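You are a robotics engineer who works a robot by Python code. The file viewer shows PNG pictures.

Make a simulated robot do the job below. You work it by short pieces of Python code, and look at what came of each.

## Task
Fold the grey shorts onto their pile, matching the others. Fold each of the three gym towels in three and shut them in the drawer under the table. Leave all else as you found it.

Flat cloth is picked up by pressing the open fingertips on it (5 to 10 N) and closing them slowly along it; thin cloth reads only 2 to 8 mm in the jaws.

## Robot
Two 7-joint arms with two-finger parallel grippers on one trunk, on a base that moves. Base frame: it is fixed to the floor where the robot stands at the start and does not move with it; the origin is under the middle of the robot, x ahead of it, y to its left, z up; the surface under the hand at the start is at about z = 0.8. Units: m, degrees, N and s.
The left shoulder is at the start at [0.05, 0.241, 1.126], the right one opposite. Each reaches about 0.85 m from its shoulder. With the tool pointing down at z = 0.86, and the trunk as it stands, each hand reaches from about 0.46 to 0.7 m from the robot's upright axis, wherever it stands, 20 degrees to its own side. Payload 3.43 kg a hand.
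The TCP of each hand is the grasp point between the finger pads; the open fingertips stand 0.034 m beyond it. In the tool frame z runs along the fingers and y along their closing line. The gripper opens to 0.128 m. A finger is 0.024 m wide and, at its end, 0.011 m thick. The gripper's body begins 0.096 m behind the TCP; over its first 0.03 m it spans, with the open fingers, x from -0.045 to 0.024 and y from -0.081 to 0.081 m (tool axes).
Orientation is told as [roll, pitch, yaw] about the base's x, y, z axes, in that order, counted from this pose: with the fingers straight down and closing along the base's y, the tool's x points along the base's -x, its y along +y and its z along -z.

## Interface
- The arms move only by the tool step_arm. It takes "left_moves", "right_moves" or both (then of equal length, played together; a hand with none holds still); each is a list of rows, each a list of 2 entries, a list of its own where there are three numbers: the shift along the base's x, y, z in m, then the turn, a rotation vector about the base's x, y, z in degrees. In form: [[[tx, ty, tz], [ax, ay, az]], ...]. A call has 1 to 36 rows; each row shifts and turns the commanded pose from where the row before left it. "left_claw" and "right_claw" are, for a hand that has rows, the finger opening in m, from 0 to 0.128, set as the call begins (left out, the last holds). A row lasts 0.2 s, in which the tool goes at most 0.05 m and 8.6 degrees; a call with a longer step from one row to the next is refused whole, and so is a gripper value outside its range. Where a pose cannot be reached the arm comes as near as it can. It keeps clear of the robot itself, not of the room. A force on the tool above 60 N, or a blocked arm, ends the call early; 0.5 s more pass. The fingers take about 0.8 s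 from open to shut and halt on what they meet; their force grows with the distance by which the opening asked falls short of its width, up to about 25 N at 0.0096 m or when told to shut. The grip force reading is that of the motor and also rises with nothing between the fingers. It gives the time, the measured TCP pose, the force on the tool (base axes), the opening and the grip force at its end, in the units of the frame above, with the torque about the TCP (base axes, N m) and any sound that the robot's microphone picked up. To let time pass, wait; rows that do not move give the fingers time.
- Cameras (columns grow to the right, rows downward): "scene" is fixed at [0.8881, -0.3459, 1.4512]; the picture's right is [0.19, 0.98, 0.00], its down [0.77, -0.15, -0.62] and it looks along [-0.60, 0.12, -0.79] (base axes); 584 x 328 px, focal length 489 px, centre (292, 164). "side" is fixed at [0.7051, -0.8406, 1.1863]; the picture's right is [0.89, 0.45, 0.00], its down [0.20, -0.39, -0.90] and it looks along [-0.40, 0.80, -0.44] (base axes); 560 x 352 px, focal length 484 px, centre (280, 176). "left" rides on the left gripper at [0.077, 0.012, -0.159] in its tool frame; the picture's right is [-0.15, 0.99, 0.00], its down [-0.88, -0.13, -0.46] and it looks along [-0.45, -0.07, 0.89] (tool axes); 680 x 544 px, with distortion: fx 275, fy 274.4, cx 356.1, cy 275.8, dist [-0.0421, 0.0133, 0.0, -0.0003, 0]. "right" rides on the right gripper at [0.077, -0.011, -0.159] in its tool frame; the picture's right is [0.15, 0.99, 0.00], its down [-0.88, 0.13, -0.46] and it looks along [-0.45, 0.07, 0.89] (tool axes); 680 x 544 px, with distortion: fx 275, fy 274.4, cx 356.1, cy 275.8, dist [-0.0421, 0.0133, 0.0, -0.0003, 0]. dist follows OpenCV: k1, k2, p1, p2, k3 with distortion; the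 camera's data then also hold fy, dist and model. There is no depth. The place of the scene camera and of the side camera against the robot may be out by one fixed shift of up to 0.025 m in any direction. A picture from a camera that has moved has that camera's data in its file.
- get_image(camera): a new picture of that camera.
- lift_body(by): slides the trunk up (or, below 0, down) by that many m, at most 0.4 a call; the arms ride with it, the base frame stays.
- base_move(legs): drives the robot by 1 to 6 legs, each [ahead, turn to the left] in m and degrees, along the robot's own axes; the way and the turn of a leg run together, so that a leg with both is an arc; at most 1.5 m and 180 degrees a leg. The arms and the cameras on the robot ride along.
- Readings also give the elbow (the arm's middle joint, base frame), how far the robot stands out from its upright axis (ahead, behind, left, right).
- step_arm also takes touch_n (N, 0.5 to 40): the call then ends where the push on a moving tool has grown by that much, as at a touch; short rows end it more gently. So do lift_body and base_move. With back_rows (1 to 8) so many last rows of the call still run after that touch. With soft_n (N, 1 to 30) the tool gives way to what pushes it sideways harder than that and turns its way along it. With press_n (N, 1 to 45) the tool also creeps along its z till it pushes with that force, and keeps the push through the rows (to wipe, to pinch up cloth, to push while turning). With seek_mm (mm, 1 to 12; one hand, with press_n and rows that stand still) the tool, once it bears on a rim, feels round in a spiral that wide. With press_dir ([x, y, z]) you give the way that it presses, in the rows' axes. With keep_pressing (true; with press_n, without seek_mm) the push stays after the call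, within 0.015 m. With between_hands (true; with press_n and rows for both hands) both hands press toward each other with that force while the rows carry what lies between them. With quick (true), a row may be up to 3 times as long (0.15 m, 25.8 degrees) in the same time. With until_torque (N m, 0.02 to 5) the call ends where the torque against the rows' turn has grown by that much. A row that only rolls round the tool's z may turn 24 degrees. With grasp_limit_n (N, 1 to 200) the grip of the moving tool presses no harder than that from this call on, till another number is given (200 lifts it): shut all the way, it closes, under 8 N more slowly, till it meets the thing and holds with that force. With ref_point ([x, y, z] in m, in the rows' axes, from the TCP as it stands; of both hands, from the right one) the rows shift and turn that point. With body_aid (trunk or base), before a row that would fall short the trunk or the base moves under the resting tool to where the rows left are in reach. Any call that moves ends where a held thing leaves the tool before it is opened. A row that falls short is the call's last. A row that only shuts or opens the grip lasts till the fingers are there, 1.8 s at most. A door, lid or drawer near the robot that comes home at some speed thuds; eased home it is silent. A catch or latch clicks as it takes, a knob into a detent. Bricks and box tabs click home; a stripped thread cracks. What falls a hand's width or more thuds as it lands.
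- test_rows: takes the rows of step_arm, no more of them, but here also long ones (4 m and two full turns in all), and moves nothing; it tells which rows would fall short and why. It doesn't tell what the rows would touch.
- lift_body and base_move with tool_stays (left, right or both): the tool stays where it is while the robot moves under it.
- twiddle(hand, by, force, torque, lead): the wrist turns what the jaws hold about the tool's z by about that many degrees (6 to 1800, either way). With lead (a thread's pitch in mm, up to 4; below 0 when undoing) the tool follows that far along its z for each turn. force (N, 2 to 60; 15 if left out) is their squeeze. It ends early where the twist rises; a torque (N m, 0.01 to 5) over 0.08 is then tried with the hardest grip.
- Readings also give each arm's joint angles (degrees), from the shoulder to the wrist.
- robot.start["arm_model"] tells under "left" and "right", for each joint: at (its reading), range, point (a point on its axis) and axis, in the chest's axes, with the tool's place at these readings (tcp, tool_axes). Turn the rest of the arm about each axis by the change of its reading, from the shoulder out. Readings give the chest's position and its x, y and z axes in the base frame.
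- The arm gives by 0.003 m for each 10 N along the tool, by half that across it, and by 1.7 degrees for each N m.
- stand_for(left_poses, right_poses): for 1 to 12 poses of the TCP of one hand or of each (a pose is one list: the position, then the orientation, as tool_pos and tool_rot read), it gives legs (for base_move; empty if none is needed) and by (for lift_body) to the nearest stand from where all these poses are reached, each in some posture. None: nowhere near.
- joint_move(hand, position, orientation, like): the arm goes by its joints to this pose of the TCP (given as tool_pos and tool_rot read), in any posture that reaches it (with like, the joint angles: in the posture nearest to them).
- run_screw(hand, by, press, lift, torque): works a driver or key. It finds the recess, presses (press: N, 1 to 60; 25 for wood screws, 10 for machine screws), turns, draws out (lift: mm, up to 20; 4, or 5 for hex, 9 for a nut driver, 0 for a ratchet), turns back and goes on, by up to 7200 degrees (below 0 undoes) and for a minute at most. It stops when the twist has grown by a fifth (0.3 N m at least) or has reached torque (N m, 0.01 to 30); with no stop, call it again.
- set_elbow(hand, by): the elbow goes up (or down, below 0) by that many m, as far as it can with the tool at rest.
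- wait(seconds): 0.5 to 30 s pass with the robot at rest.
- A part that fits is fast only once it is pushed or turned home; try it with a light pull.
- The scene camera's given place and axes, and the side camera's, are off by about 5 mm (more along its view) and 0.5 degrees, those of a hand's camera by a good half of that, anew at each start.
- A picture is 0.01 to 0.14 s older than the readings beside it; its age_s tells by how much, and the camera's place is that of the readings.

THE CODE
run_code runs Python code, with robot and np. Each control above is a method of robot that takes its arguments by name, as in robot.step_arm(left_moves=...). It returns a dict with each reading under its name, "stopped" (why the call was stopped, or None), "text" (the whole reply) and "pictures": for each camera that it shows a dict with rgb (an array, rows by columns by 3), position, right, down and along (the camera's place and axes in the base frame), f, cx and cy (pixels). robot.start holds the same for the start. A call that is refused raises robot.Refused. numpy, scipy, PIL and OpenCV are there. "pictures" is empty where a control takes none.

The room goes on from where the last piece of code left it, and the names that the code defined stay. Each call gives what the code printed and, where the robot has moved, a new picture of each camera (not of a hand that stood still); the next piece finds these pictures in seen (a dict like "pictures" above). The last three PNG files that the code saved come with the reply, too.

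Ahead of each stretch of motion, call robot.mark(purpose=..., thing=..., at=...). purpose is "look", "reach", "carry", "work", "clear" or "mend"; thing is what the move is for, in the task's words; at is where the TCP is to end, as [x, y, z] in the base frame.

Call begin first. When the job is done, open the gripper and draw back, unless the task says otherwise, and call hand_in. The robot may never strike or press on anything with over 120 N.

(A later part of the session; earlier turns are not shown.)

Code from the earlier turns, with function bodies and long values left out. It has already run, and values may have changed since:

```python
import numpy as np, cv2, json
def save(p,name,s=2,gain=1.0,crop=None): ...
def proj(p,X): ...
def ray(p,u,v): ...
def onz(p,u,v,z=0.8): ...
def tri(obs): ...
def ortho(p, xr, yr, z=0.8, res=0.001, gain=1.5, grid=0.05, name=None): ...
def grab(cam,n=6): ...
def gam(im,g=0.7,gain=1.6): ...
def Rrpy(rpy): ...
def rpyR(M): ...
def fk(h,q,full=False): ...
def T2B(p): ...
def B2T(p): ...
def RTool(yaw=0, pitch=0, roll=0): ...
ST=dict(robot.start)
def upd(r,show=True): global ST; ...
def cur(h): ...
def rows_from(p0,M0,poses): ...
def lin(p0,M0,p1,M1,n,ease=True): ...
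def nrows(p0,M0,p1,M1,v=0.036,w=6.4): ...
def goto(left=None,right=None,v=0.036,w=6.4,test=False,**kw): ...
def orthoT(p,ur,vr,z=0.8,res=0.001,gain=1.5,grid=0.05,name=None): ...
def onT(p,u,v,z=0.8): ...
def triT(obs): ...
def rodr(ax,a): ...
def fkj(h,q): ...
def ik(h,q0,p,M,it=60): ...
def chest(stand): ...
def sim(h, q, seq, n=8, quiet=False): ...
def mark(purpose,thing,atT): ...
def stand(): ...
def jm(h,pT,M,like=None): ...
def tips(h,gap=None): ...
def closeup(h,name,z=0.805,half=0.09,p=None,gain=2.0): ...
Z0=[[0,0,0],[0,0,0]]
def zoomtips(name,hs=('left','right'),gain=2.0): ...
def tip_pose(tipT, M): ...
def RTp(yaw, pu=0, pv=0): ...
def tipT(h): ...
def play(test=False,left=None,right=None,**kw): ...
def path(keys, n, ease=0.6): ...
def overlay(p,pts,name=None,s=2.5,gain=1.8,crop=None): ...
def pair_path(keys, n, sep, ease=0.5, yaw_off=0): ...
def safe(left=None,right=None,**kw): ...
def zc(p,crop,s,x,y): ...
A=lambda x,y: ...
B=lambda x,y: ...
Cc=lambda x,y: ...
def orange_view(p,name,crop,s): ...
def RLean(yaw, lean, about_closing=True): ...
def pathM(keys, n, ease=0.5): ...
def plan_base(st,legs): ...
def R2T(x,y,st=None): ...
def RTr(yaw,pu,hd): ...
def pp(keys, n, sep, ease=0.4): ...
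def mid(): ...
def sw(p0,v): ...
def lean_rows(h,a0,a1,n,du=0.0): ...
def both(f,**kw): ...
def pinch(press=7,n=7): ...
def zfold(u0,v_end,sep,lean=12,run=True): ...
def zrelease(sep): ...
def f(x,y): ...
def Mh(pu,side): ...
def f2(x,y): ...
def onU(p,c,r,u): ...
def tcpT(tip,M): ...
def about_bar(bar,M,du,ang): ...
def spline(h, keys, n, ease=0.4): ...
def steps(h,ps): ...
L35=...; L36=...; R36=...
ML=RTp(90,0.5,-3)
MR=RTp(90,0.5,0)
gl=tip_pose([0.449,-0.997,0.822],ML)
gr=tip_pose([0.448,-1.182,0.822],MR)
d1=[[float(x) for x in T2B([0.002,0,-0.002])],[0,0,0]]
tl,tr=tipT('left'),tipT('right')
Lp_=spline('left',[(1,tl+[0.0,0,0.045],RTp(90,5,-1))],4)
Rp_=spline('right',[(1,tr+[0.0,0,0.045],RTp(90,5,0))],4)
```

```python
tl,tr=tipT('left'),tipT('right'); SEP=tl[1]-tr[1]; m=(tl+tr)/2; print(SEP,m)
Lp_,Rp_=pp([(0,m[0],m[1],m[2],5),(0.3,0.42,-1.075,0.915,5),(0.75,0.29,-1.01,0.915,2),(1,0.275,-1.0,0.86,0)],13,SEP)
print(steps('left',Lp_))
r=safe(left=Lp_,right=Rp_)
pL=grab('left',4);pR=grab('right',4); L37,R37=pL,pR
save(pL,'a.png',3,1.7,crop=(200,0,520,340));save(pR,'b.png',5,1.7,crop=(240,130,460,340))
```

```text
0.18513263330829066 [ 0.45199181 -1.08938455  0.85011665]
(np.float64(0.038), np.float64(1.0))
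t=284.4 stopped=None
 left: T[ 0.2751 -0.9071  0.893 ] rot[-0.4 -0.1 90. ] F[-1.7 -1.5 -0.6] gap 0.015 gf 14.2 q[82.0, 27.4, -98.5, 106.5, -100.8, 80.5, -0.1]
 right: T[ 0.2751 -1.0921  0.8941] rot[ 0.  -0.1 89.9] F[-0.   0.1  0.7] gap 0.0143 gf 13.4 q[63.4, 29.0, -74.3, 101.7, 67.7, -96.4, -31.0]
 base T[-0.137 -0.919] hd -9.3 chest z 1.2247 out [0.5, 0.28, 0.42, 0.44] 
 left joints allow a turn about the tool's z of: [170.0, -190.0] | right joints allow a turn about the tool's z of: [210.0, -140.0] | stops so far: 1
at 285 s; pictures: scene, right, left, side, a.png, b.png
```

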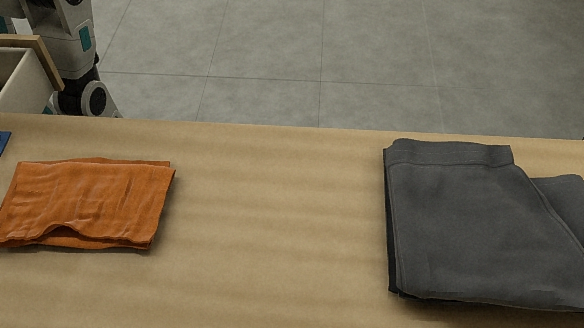

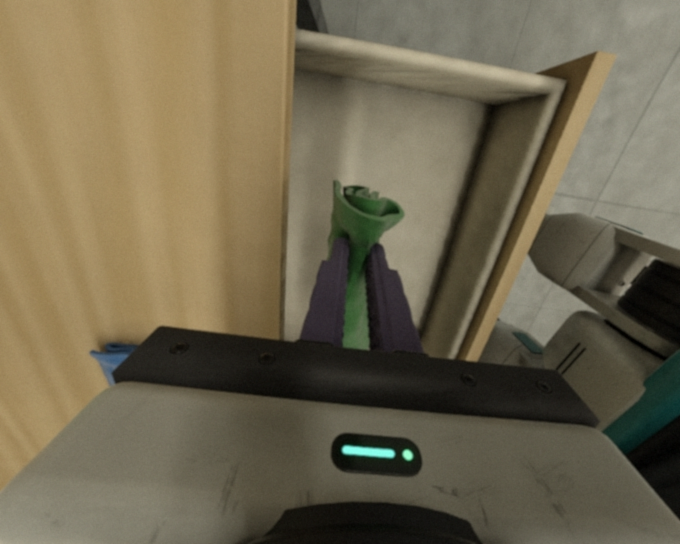

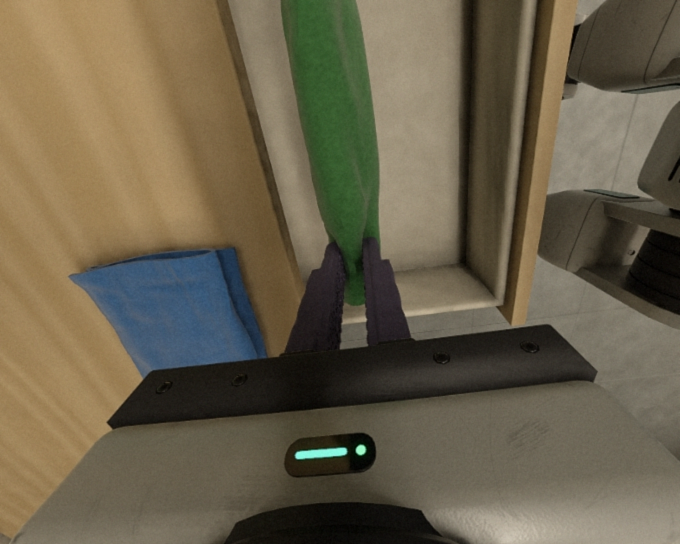

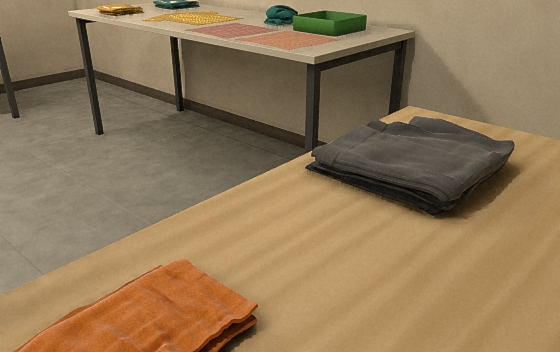

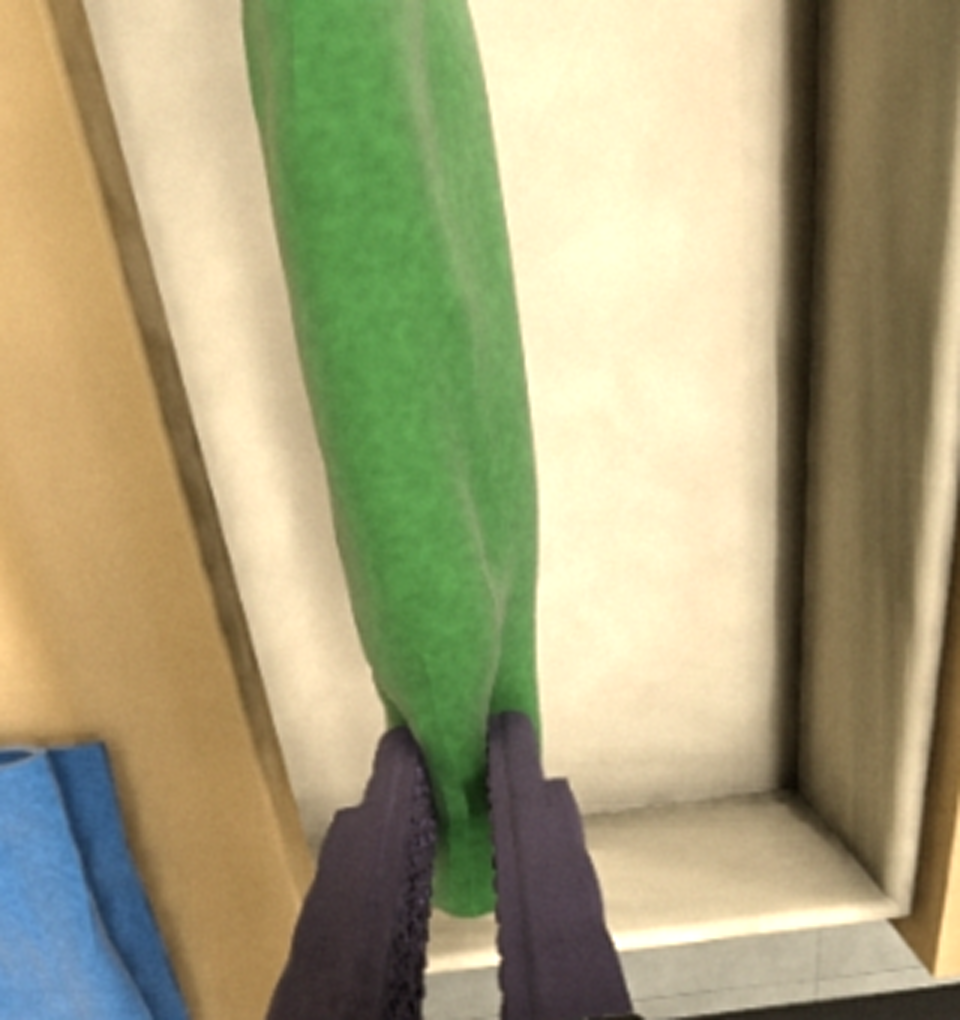

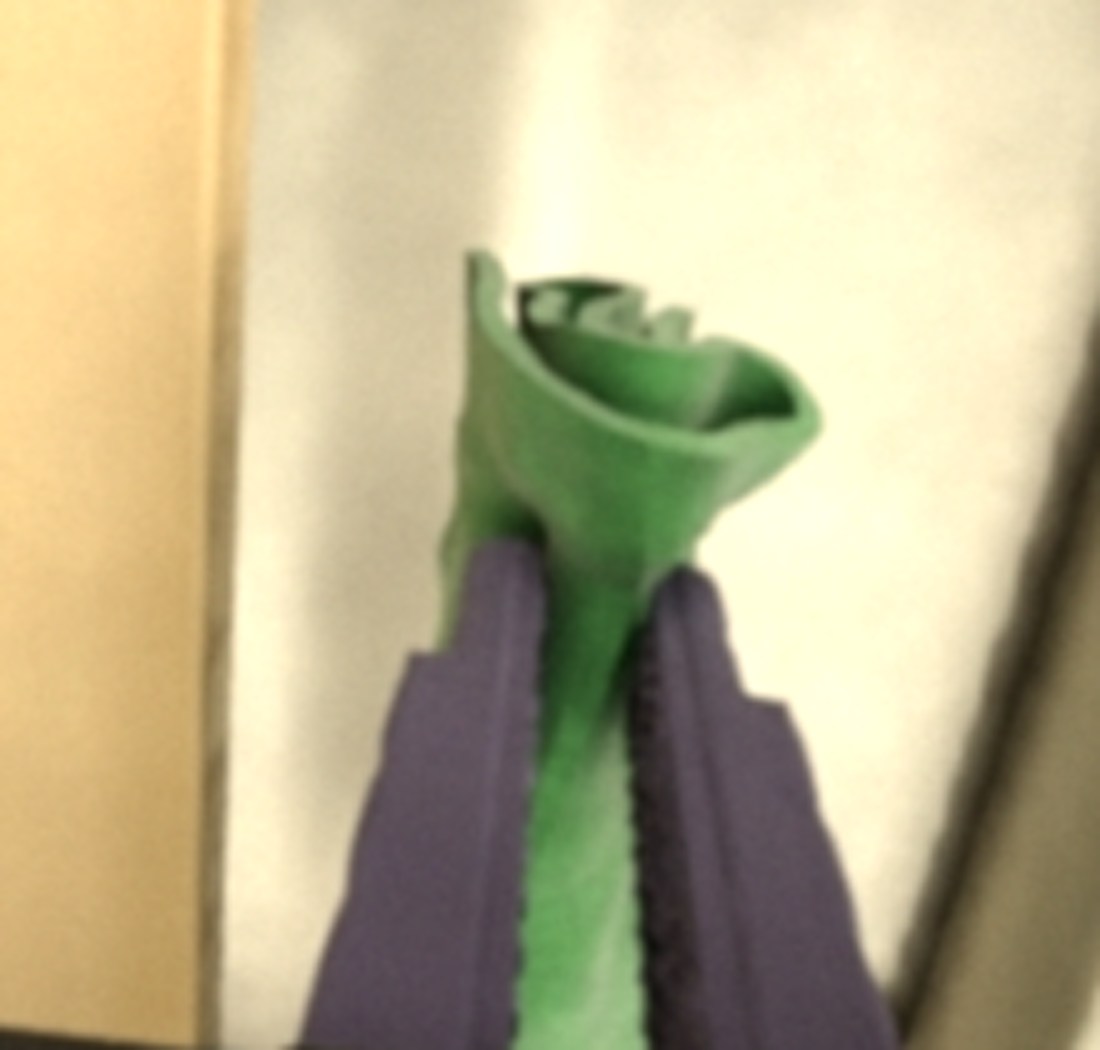

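```python
m=(tipT('left')+tipT('right'))/2
Lp_,Rp_=pp([(0,m[0],m[1],m[2],0),(0.3,0.298,-1.0,0.765,9),(0.45,0.283,-1.0,0.733,7),(0.72,0.232,-1.0,0.70,-3),(1,0.172,-1.0,0.675,-14)],17,SEP,0.3)
print(steps('left',Lp_))
r=safe(left=Lp_,right=Rp_)
pL=grab('left',4);pR=grab('right',4); L38,R38=pL,pR
save(pL,'a.png',3,1.7,crop=(140,0,520,340));save(pR,'b.png',4,1.7,crop=(170,120,470,340))
```

```text
(np.float64(0.018), np.float64(2.9))
t=289.0 stopped=None
 left: T[ 0.1801 -0.9082  0.7087] rot[14.1 -0.2 90.1] F[-0.7  0.3 -1.2] gap 0.0146 gf 12.9 q[60.5, 20.6, -107.3, 90.2, -105.2, 65.9, -6.2]
 right: T[ 0.1807 -1.0932  0.7078] rot[13.9 -0.2 90.2] F[2.7 1.8 0. ] gap 0.0129 gf 13.4 q[46.1, 26.7, -84.4, 87.7, 62.4, -82.7, -37.3]
 base T[-0.137 -0.919] hd -9.3 chest z 1.2254 out [0.45, 0.28, 0.4, 0.43] 
 left joints allow a turn about the tool's z of: [160.0, -210.0] | right joints allow a turn about the tool's z of: [250.0, -140.0] | stops so far: 1
at 289 s; pictures: scene, right, left, side, a.png, b.png
```

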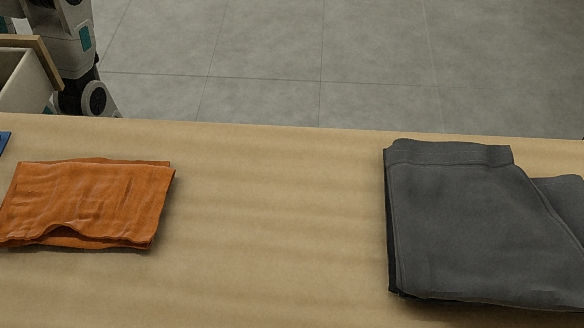

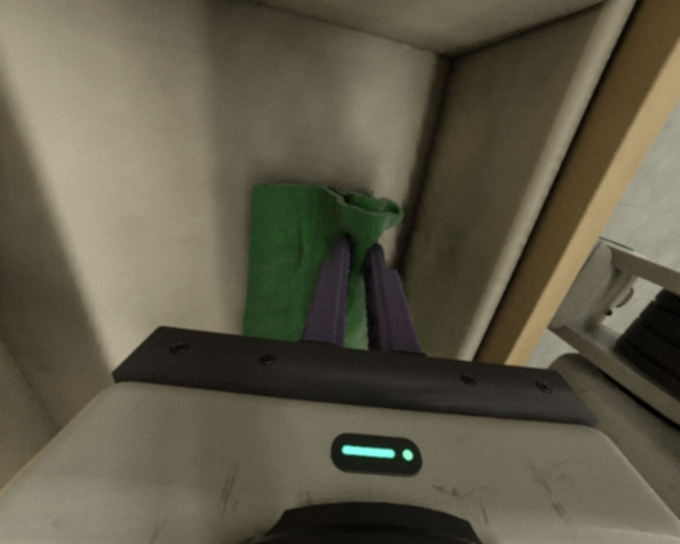

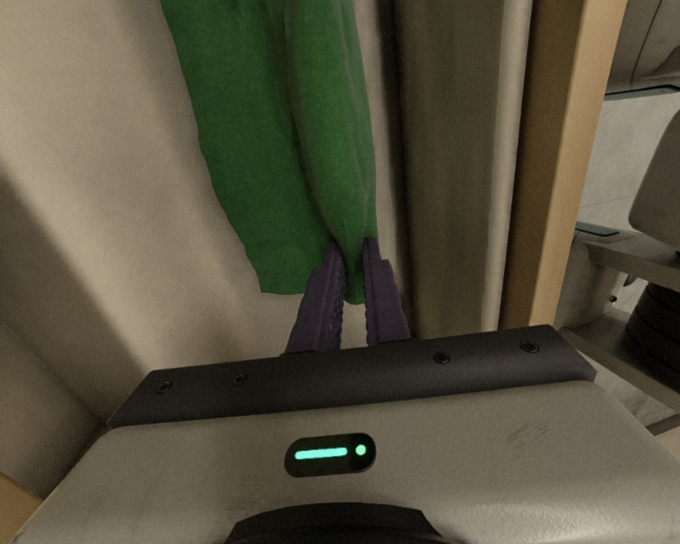

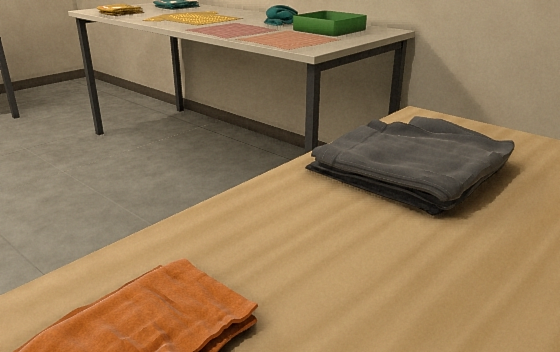

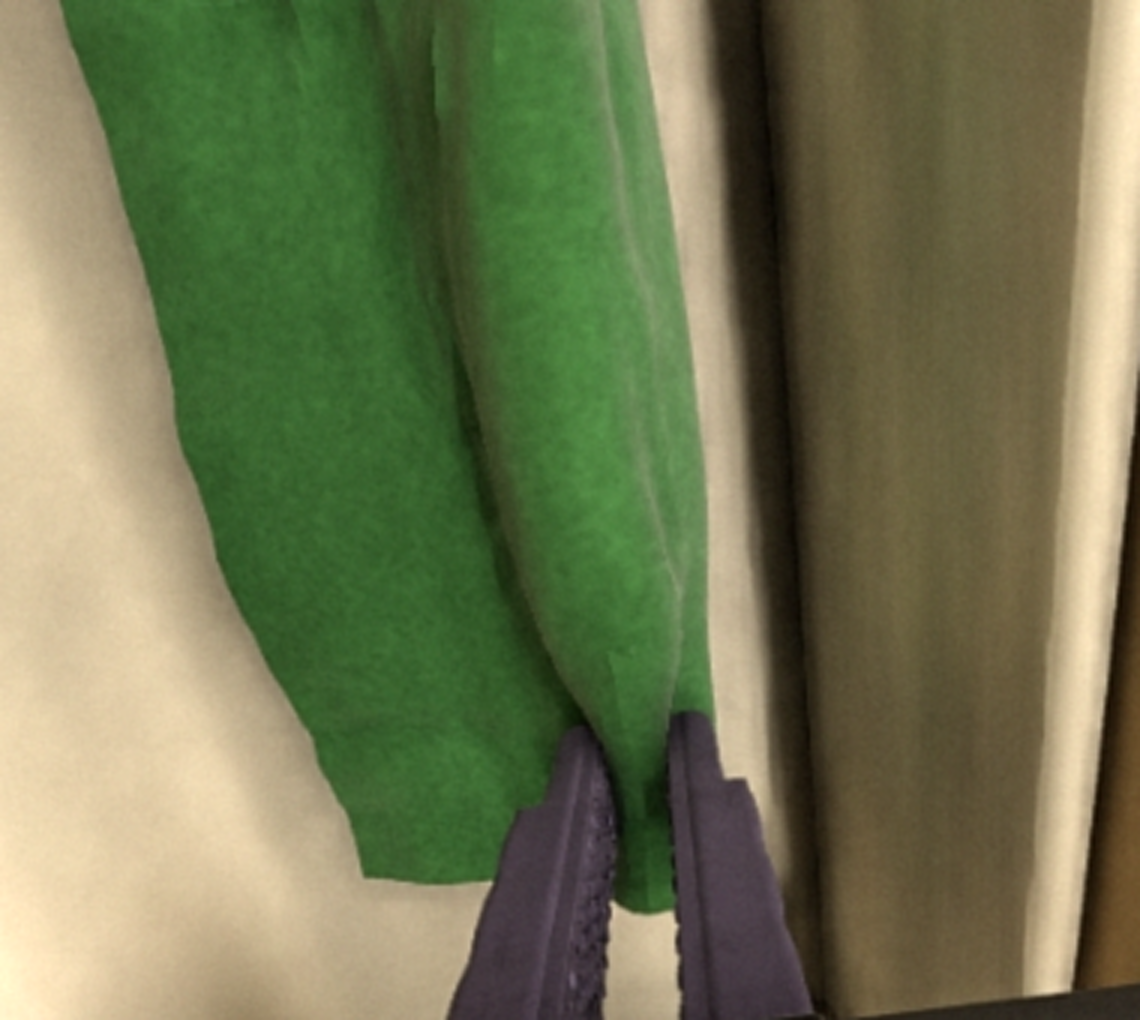

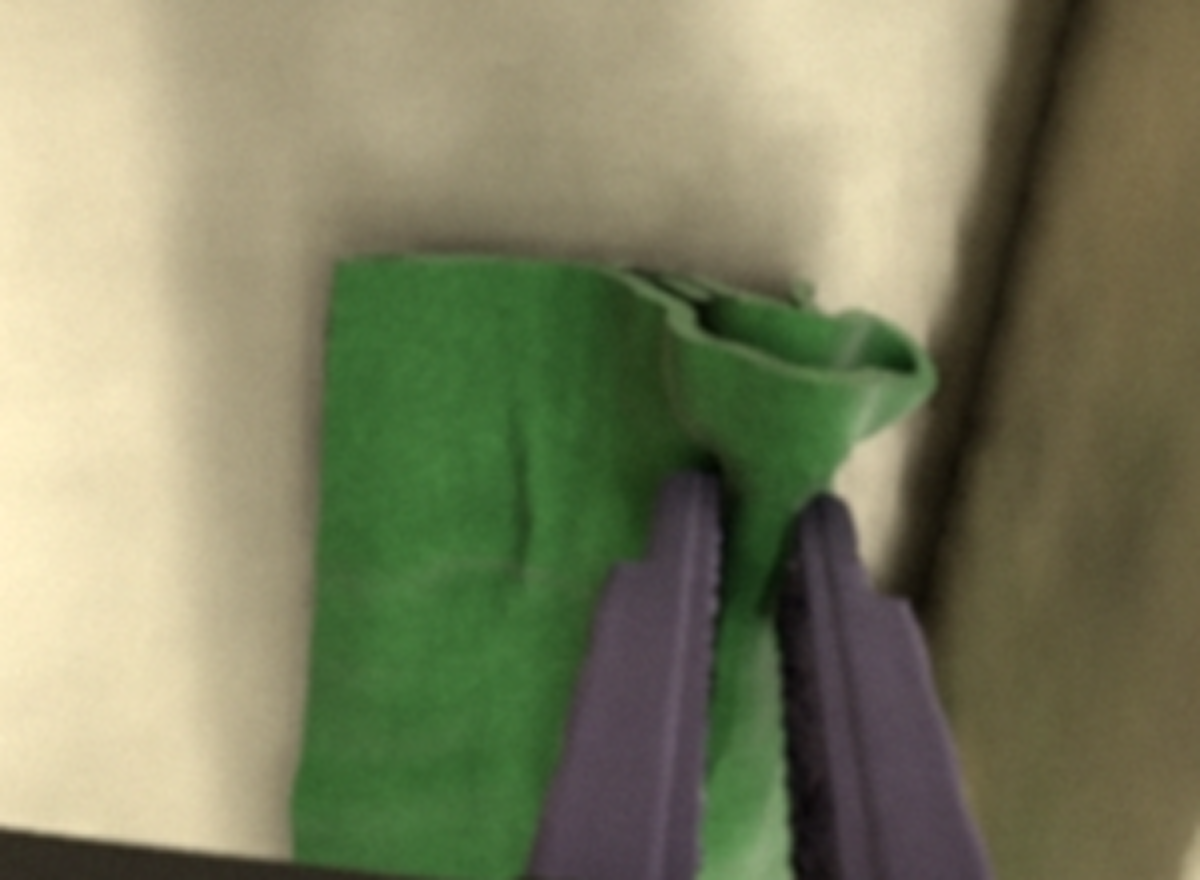

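```python
print('far corners',onT(R38,170+335/4,120+262/4,0.64),onT(L38,140+363/3,876/3,0.64))
m=(tipT('left')+tipT('right'))/2
Lp_,Rp_=pp([(0,m[0],m[1],m[2],-14),(0.4,0.176,-1.0,0.663,-14),(1,0.195,-1.0,0.651,-10)],5,SEP,0.3)
r=safe(left=Lp_,right=Rp_)
pL=grab('left',4);pR=grab('right',4); L39,R39=pL,pR
save(pL,'a.png',3,1.7,crop=(140,0,520,340));save(pR,'b.png',4,1.7,crop=(170,120,470,340))
```

```text
far corners [ 0.2481 -1.1268  0.64  ] [ 0.2556 -0.8765  0.64  ]
t=290.7 stopped=None
 left: T[ 0.2012 -0.9077  0.6847] rot[10.3  0.3 90.1] F[-1.6 -0.9 -0.1] gap 0.0146 gf 13.1 q[59.0, 19.5, -108.3, 85.6, -109.0, 62.6, -7.2]
 right: T[ 0.2008 -1.0923  0.6852] rot[10.3  0.1 90.1] F[-0.2  1.   1.9] gap 0.0127 gf 13.4 q[45.3, 24.5, -85.0, 82.6, 58.8, -78.4, -38.9]
 base T[-0.137 -0.919] hd -9.3 chest z 1.2255 out [0.45, 0.28, 0.4, 0.42] 
 left joints allow a turn about the tool's z of: [170.0, -210.0] | right joints allow a turn about the tool's z of: [250.0, -140.0] | stops so far: 1
at 293 s; pictures: scene, right, left, side, a.png, b.png
```

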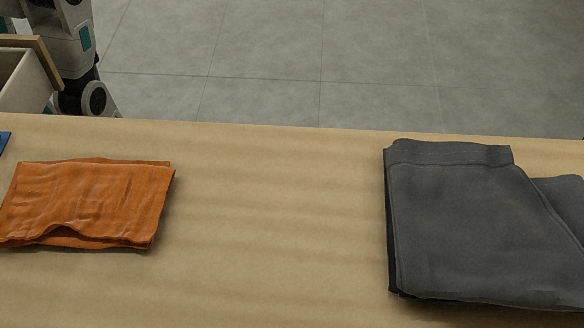

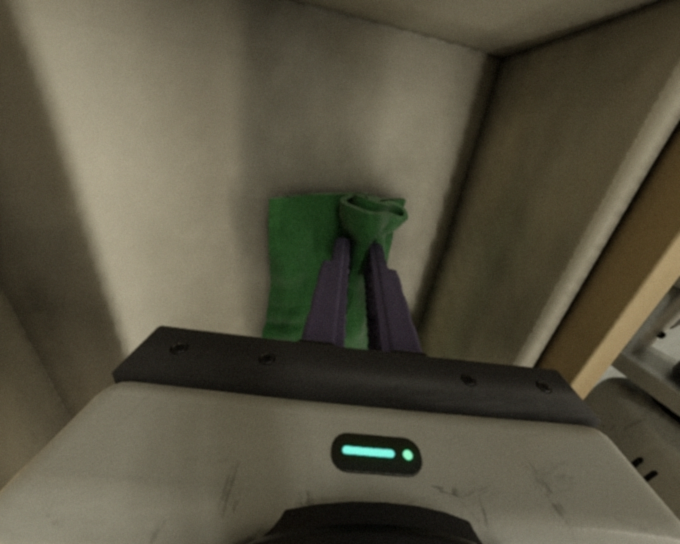

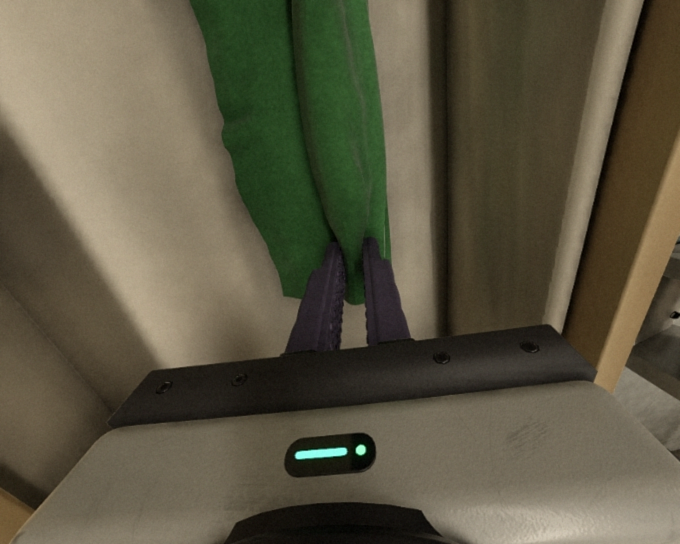

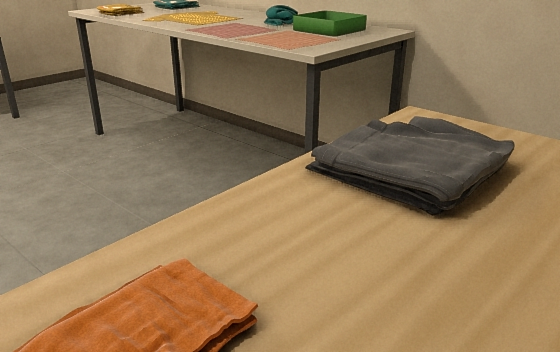

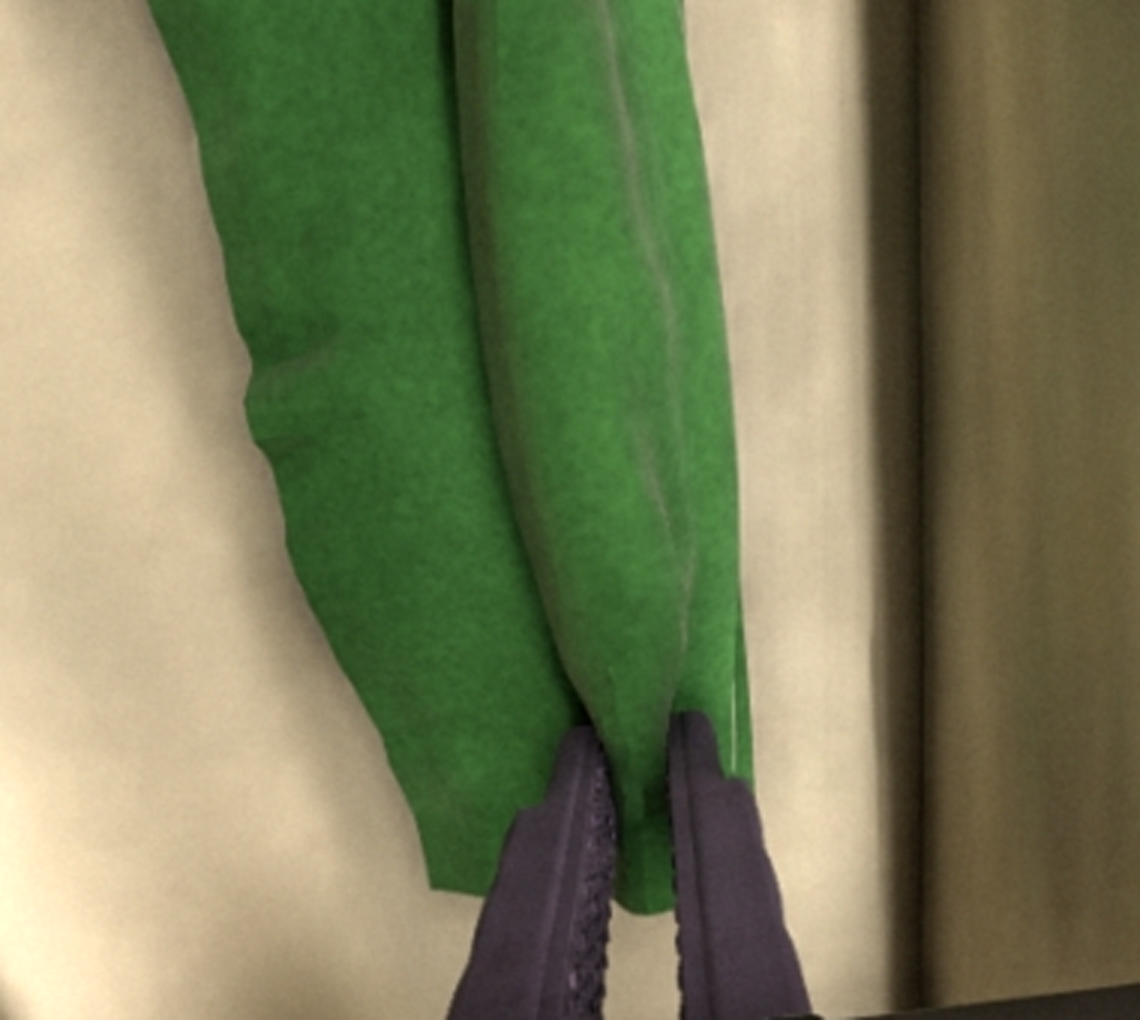

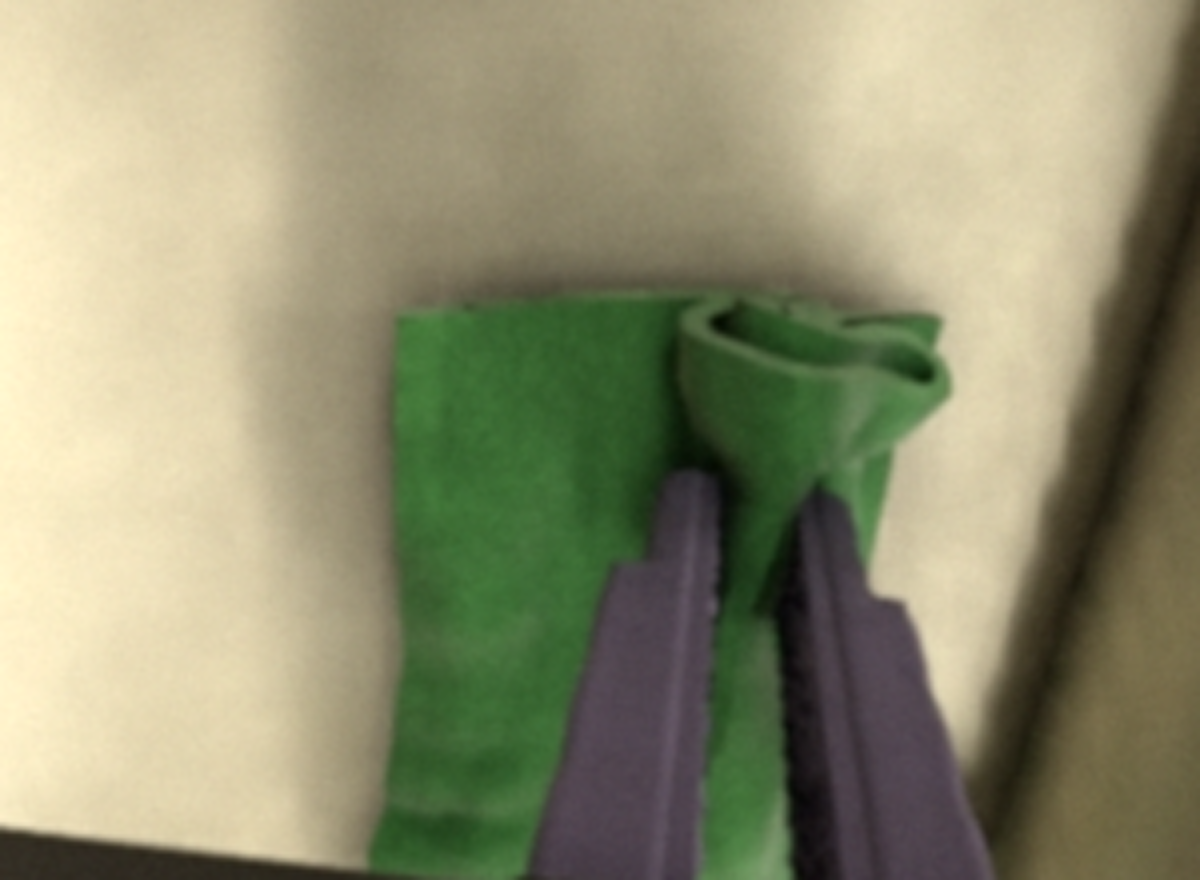

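```python
for z in (0.622,0.628,0.634):
    print(z,'wall foot',onT(L39,447,200,z),onT(R39,460,158,z),onT(L38,400,150,z),onT(R38,430,150,z),onT(L37,465,200,z),onT(R37,470,170,z))
print('tri corner right',triT([(R37,492,106),(R38,449,58),(R39,502,57),(R36,*f(827,308))]))
print('tri corner left',triT([(L37,464,265),(L36,*f(812,423)),(L35,*f(662,425))]))
print('far corners',onT(R39,170+398/4,120+316/4,0.64),onT(L39,140+430/3,888/3,0.64),'near bottom corner',onT(R39,170+942/4,120+316/4,0.632))
print('panel top inner/outer',onT(R37,545,160,0.765),onT(R37,561,160,0.765),onT(L37,531,160,0.765),onT(L37,551,160,0.765))
p=L39; 
for c,r_ in ((108,425),(597,375),(155,371),(550,325)):
    ray=onz(p,c,r_,p['position'][2]-0.1)-p['position']; pp_,M=cur('left'); o=M.T@(p['position']-pp_); d=M.T@ray
    print([np.round(o+d*(zz-o[2])/d[2],3) for zz in (-0.096,-0.11)])
```

```text
0.622 wall foot [ 0.1083 -0.9257  0.622 ] [ 0.1152 -1.167   0.622 ] [ 0.1108 -0.9693  0.622 ] [ 0.1049 -1.1694  0.622 ] [ 0.113  -0.8731  0.622 ] [ 0.1131 -1.1502  0.622 ]
0.628 wall foot [ 0.1113 -0.9273  0.628 ] [ 0.1186 -1.1671  0.628 ] [ 0.1132 -0.9697  0.628 ] [ 0.1081 -1.1695  0.628 ] [ 0.1151 -0.8747  0.628 ] [ 0.1155 -1.1505  0.628 ]
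0.634 wall foot [ 0.1143 -0.9288  0.634 ] [ 0.1221 -1.1671  0.634 ] [ 0.1156 -0.9701  0.634 ] [ 0.1113 -1.1695  0.634 ] [ 0.1172 -0.8762  0.634 ] [ 0.118  -1.1508  0.634 ]
tri corner right (array([ 0.1248, -1.227 ,  0.6533]), [array([-2.5,  2.3]), array([-0.9, -0.7]), array([ 0.2, -1.1]), array([ 2.5, -0.8])])
tri corner left (array([ 0.1105, -0.76  ,  0.6199]), [array([ 0.1, -0.2]), array([-0.1,  1.2]), array([ 0., -1.])])
far corners [ 0.2591 -1.122   0.64  ] [ 0.2595 -0.8776  0.64  ] near bottom corner [ 0.1572 -1.1314  0.632 ]
panel top inner/outer [ 0.0997 -1.1774  0.765 ] [ 0.0838 -1.1799  0.765 ] [ 0.0999 -0.9407  0.765 ] [ 0.0802 -0.9381  0.765 ]
[array([-0.003, -0.094, -0.096]), array([ 0.015, -0.071, -0.11 ])]
Traceback (most recent call last):
  File "code107", line 9, in <module>
    ray=onz(p,c,r_,p['position'][2]-0.1)-p['position']; pp_,M=cur('left'); o=M.T@(p['position']-pp_); d=M.T@ray
        ~~~^^^^^^^^^^^^^^^^^^^^^^^^^^^^^
  File "code2", line 20, in onz
    d=ray(p,u,v); return p['position']+d*(z-p['position'][2])/d[2]
TypeError: 'numpy.ndarray' object is not callable
at 293 s; pictures: none, as the robot has not moved
```

```python
import linecache,re
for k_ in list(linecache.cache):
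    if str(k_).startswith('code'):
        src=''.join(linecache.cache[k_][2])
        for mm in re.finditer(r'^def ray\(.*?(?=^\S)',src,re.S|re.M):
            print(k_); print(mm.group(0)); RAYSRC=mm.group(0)
exec(RAYSRC,globals())
print(onT(L39,447,200,0.628))
```

```text
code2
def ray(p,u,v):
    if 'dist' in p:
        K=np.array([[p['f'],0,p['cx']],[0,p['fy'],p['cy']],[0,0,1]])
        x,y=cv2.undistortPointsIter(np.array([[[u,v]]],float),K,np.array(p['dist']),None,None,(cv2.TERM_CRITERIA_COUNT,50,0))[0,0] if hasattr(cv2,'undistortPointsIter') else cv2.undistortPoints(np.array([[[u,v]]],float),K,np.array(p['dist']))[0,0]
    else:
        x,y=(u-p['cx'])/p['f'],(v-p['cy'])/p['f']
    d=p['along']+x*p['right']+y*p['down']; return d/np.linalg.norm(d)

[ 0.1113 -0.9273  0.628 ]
at 293 s; pictures: none, as the robot has not moved
```

```python
m=(tipT('left')+tipT('right'))/2; print(m)
mark('work','green towel',[0.232,-1.0,0.675])
Lp_,Rp_=pp([(0,m[0],m[1],m[2],-10),(1,0.212,-1.0,0.652,0)],4,SEP,0.3)
r=safe(left=Lp_,right=Rp_,left_claw=0.052,right_claw=0.052)
pL=grab('left',4);pR=grab('right',4); L40,R40=pL,pR
save(pL,'a.png',3,1.7,crop=(140,0,520,340));save(pR,'b.png',4,1.7,crop=(170,120,470,340))
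```

```text
[ 0.19492151 -1.0001122   0.65149816]
t=294.9 stopped=None
 left: T[ 0.212  -0.9069  0.6859] rot[-0.3  0.1 90.2] F[-1.4  1.7  0.5] gap 0.0519 gf 0.1 q[59.7, 19.9, -111.4, 92.1, -123.8, 62.7, 5.8]
 right: T[ 0.212  -1.0927  0.6851] rot[ 0.  -0.1 90. ] F[-0.2  0.6  0.9] gap 0.0519 gf 0.1 q[43.6, 28.2, -86.2, 90.3, 48.0, -72.9, -32.0]
 base T[-0.137 -0.919] hd -9.3 chest z 1.2254 out [0.44, 0.28, 0.4, 0.43] 
 left joints allow a turn about the tool's z of: [190.0, -200.0] | right joints allow a turn about the tool's z of: [240.0, -160.0] | stops so far: 1
at 295 s; pictures: scene, right, left, side, a.png, b.png
```

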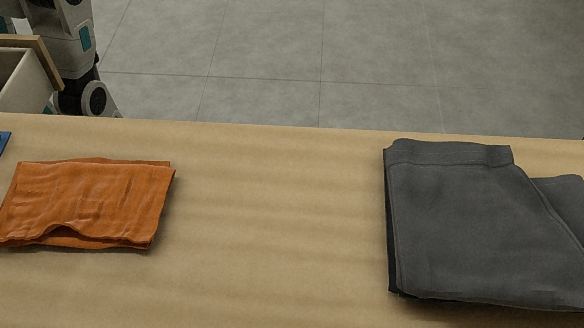

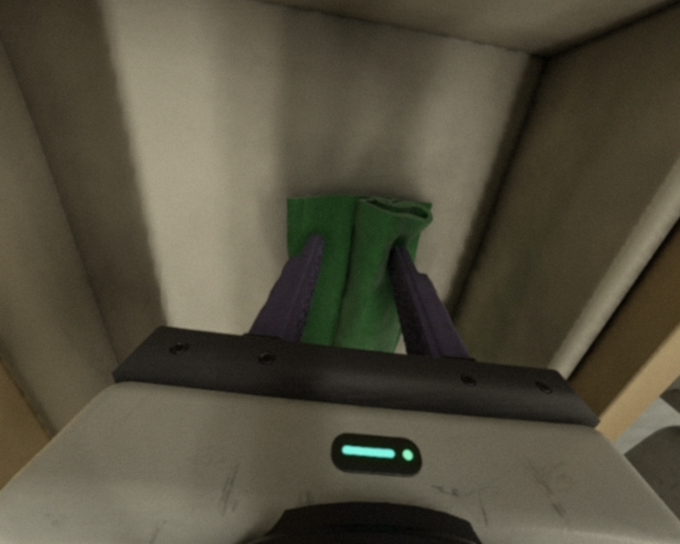

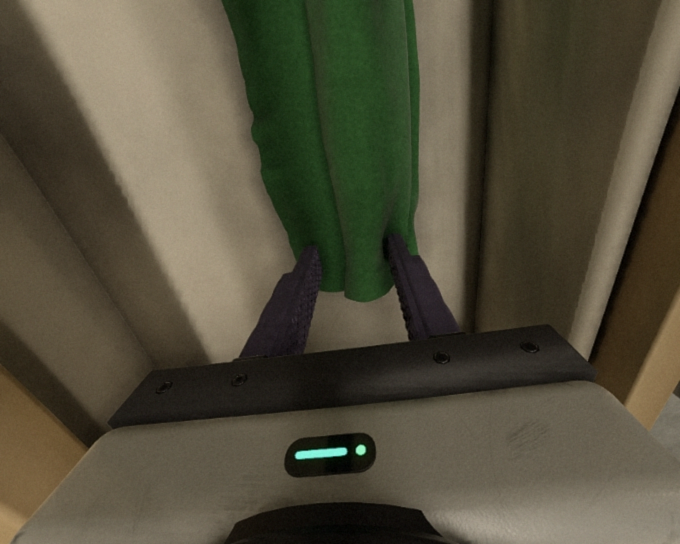

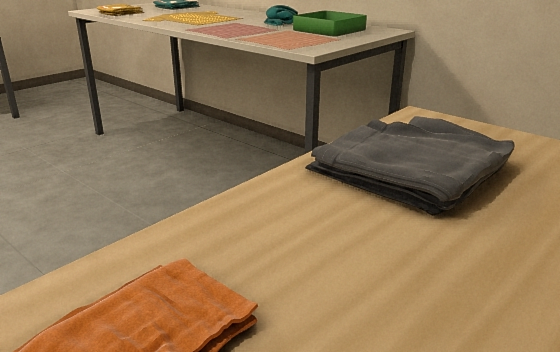

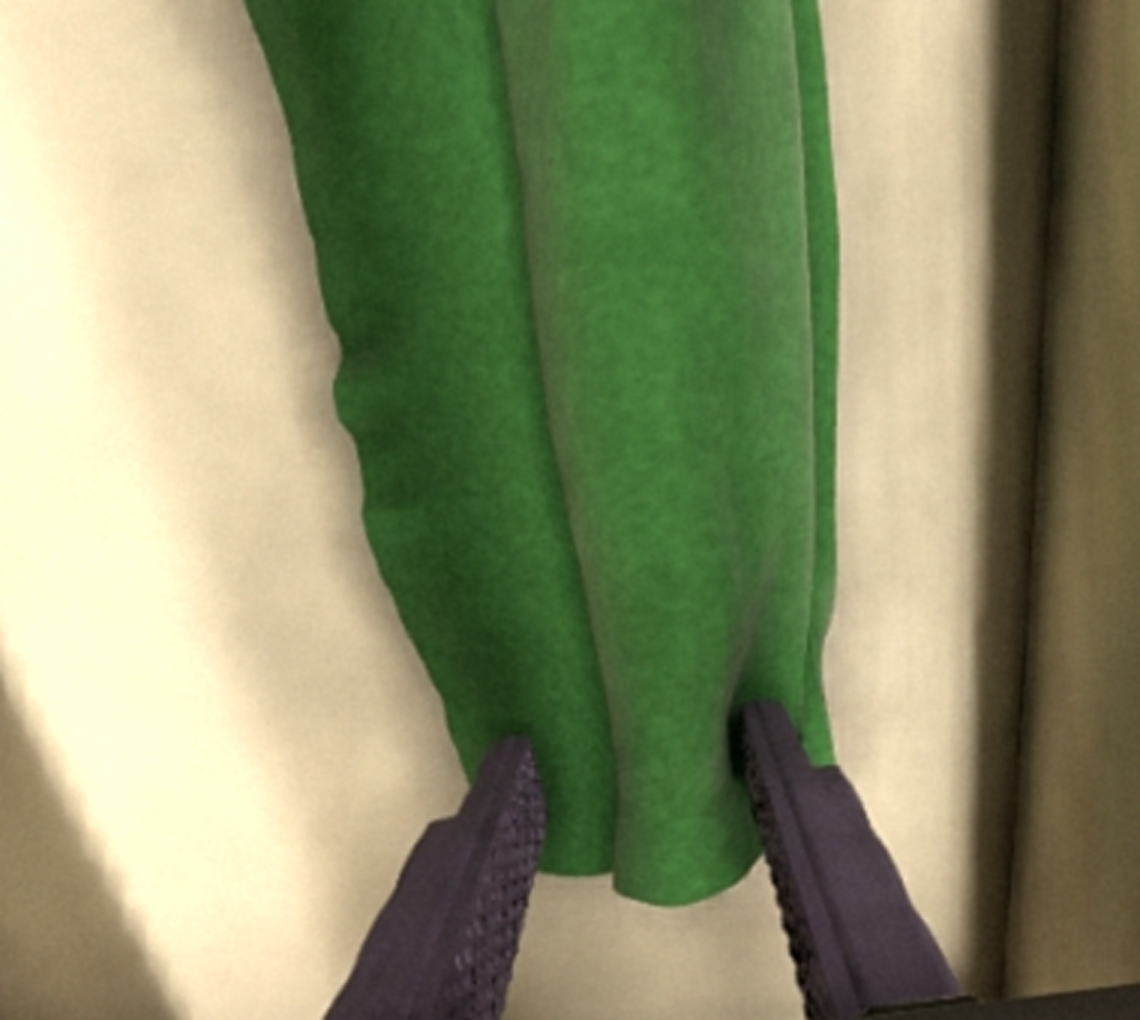

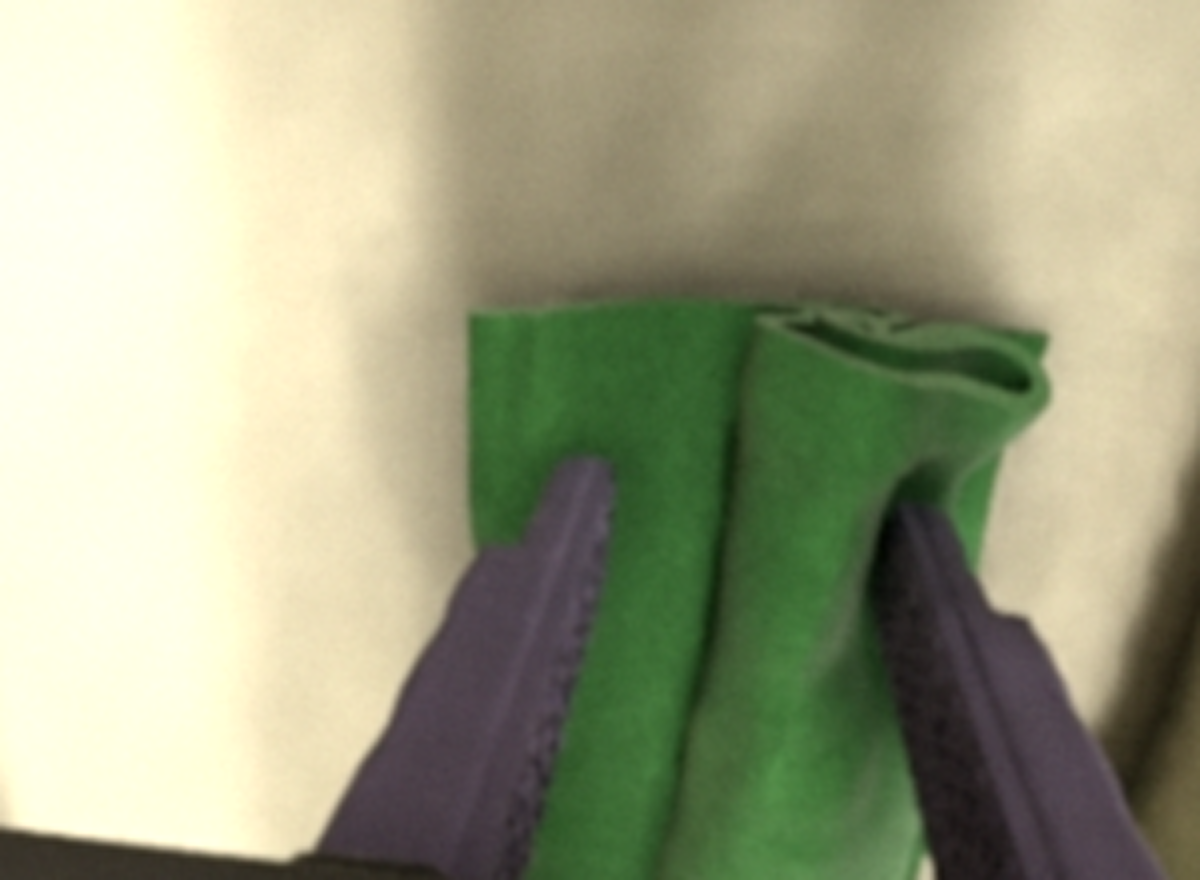

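```python
upd(robot.step_arm(left_moves=[Z0]*7,right_moves=[Z0]*7,press_n=6,press_dir=[0,0,-1]))
print(tipT('left'),tipT('right'),B2T(ST['left_torque']),B2T(ST['right_torque']))
pL=grab('left',4);pR=grab('right',4)
save(pL,'a.png',3,1.7,crop=(140,0,520,340));save(pR,'b.png',4,1.7,crop=(170,120,470,340))
```

```text
t=296.5 stopped=None
 left: T[ 0.2119 -0.9074  0.6781] rot[-0.1  0.1 90.2] F[-0.2  1.1  2. ] gap 0.0517 gf 0.1 q[58.9, 19.3, -111.6, 90.5, -123.9, 61.9, 5.2]
 right: T[ 0.2113 -1.0924  0.6787] rot[ 0.1 -0.1 90. ] F[-0.2 -0.6  1.9] gap 0.0519 gf 0.7 q[43.1, 27.8, -86.4, 89.1, 47.8, -72.1, -32.4]
 base T[-0.137 -0.919] hd -9.3 chest z 1.2254 out [0.44, 0.28, 0.39, 0.43] 
 left joints allow a turn about the tool's z of: [190.0, -200.0] | right joints allow a turn about the tool's z of: [240.0, -160.0] | stops so far: 1
[ 0.21192082 -0.90742483  0.6441001 ] [ 0.21122905 -1.0923587   0.6447001 ] [-0.53138637  0.01511715 -0.01      ] [-0.03815925 -0.0514186  -0.11      ]
at 297 s; pictures: scene, right, left, side, a.png, b.png
```

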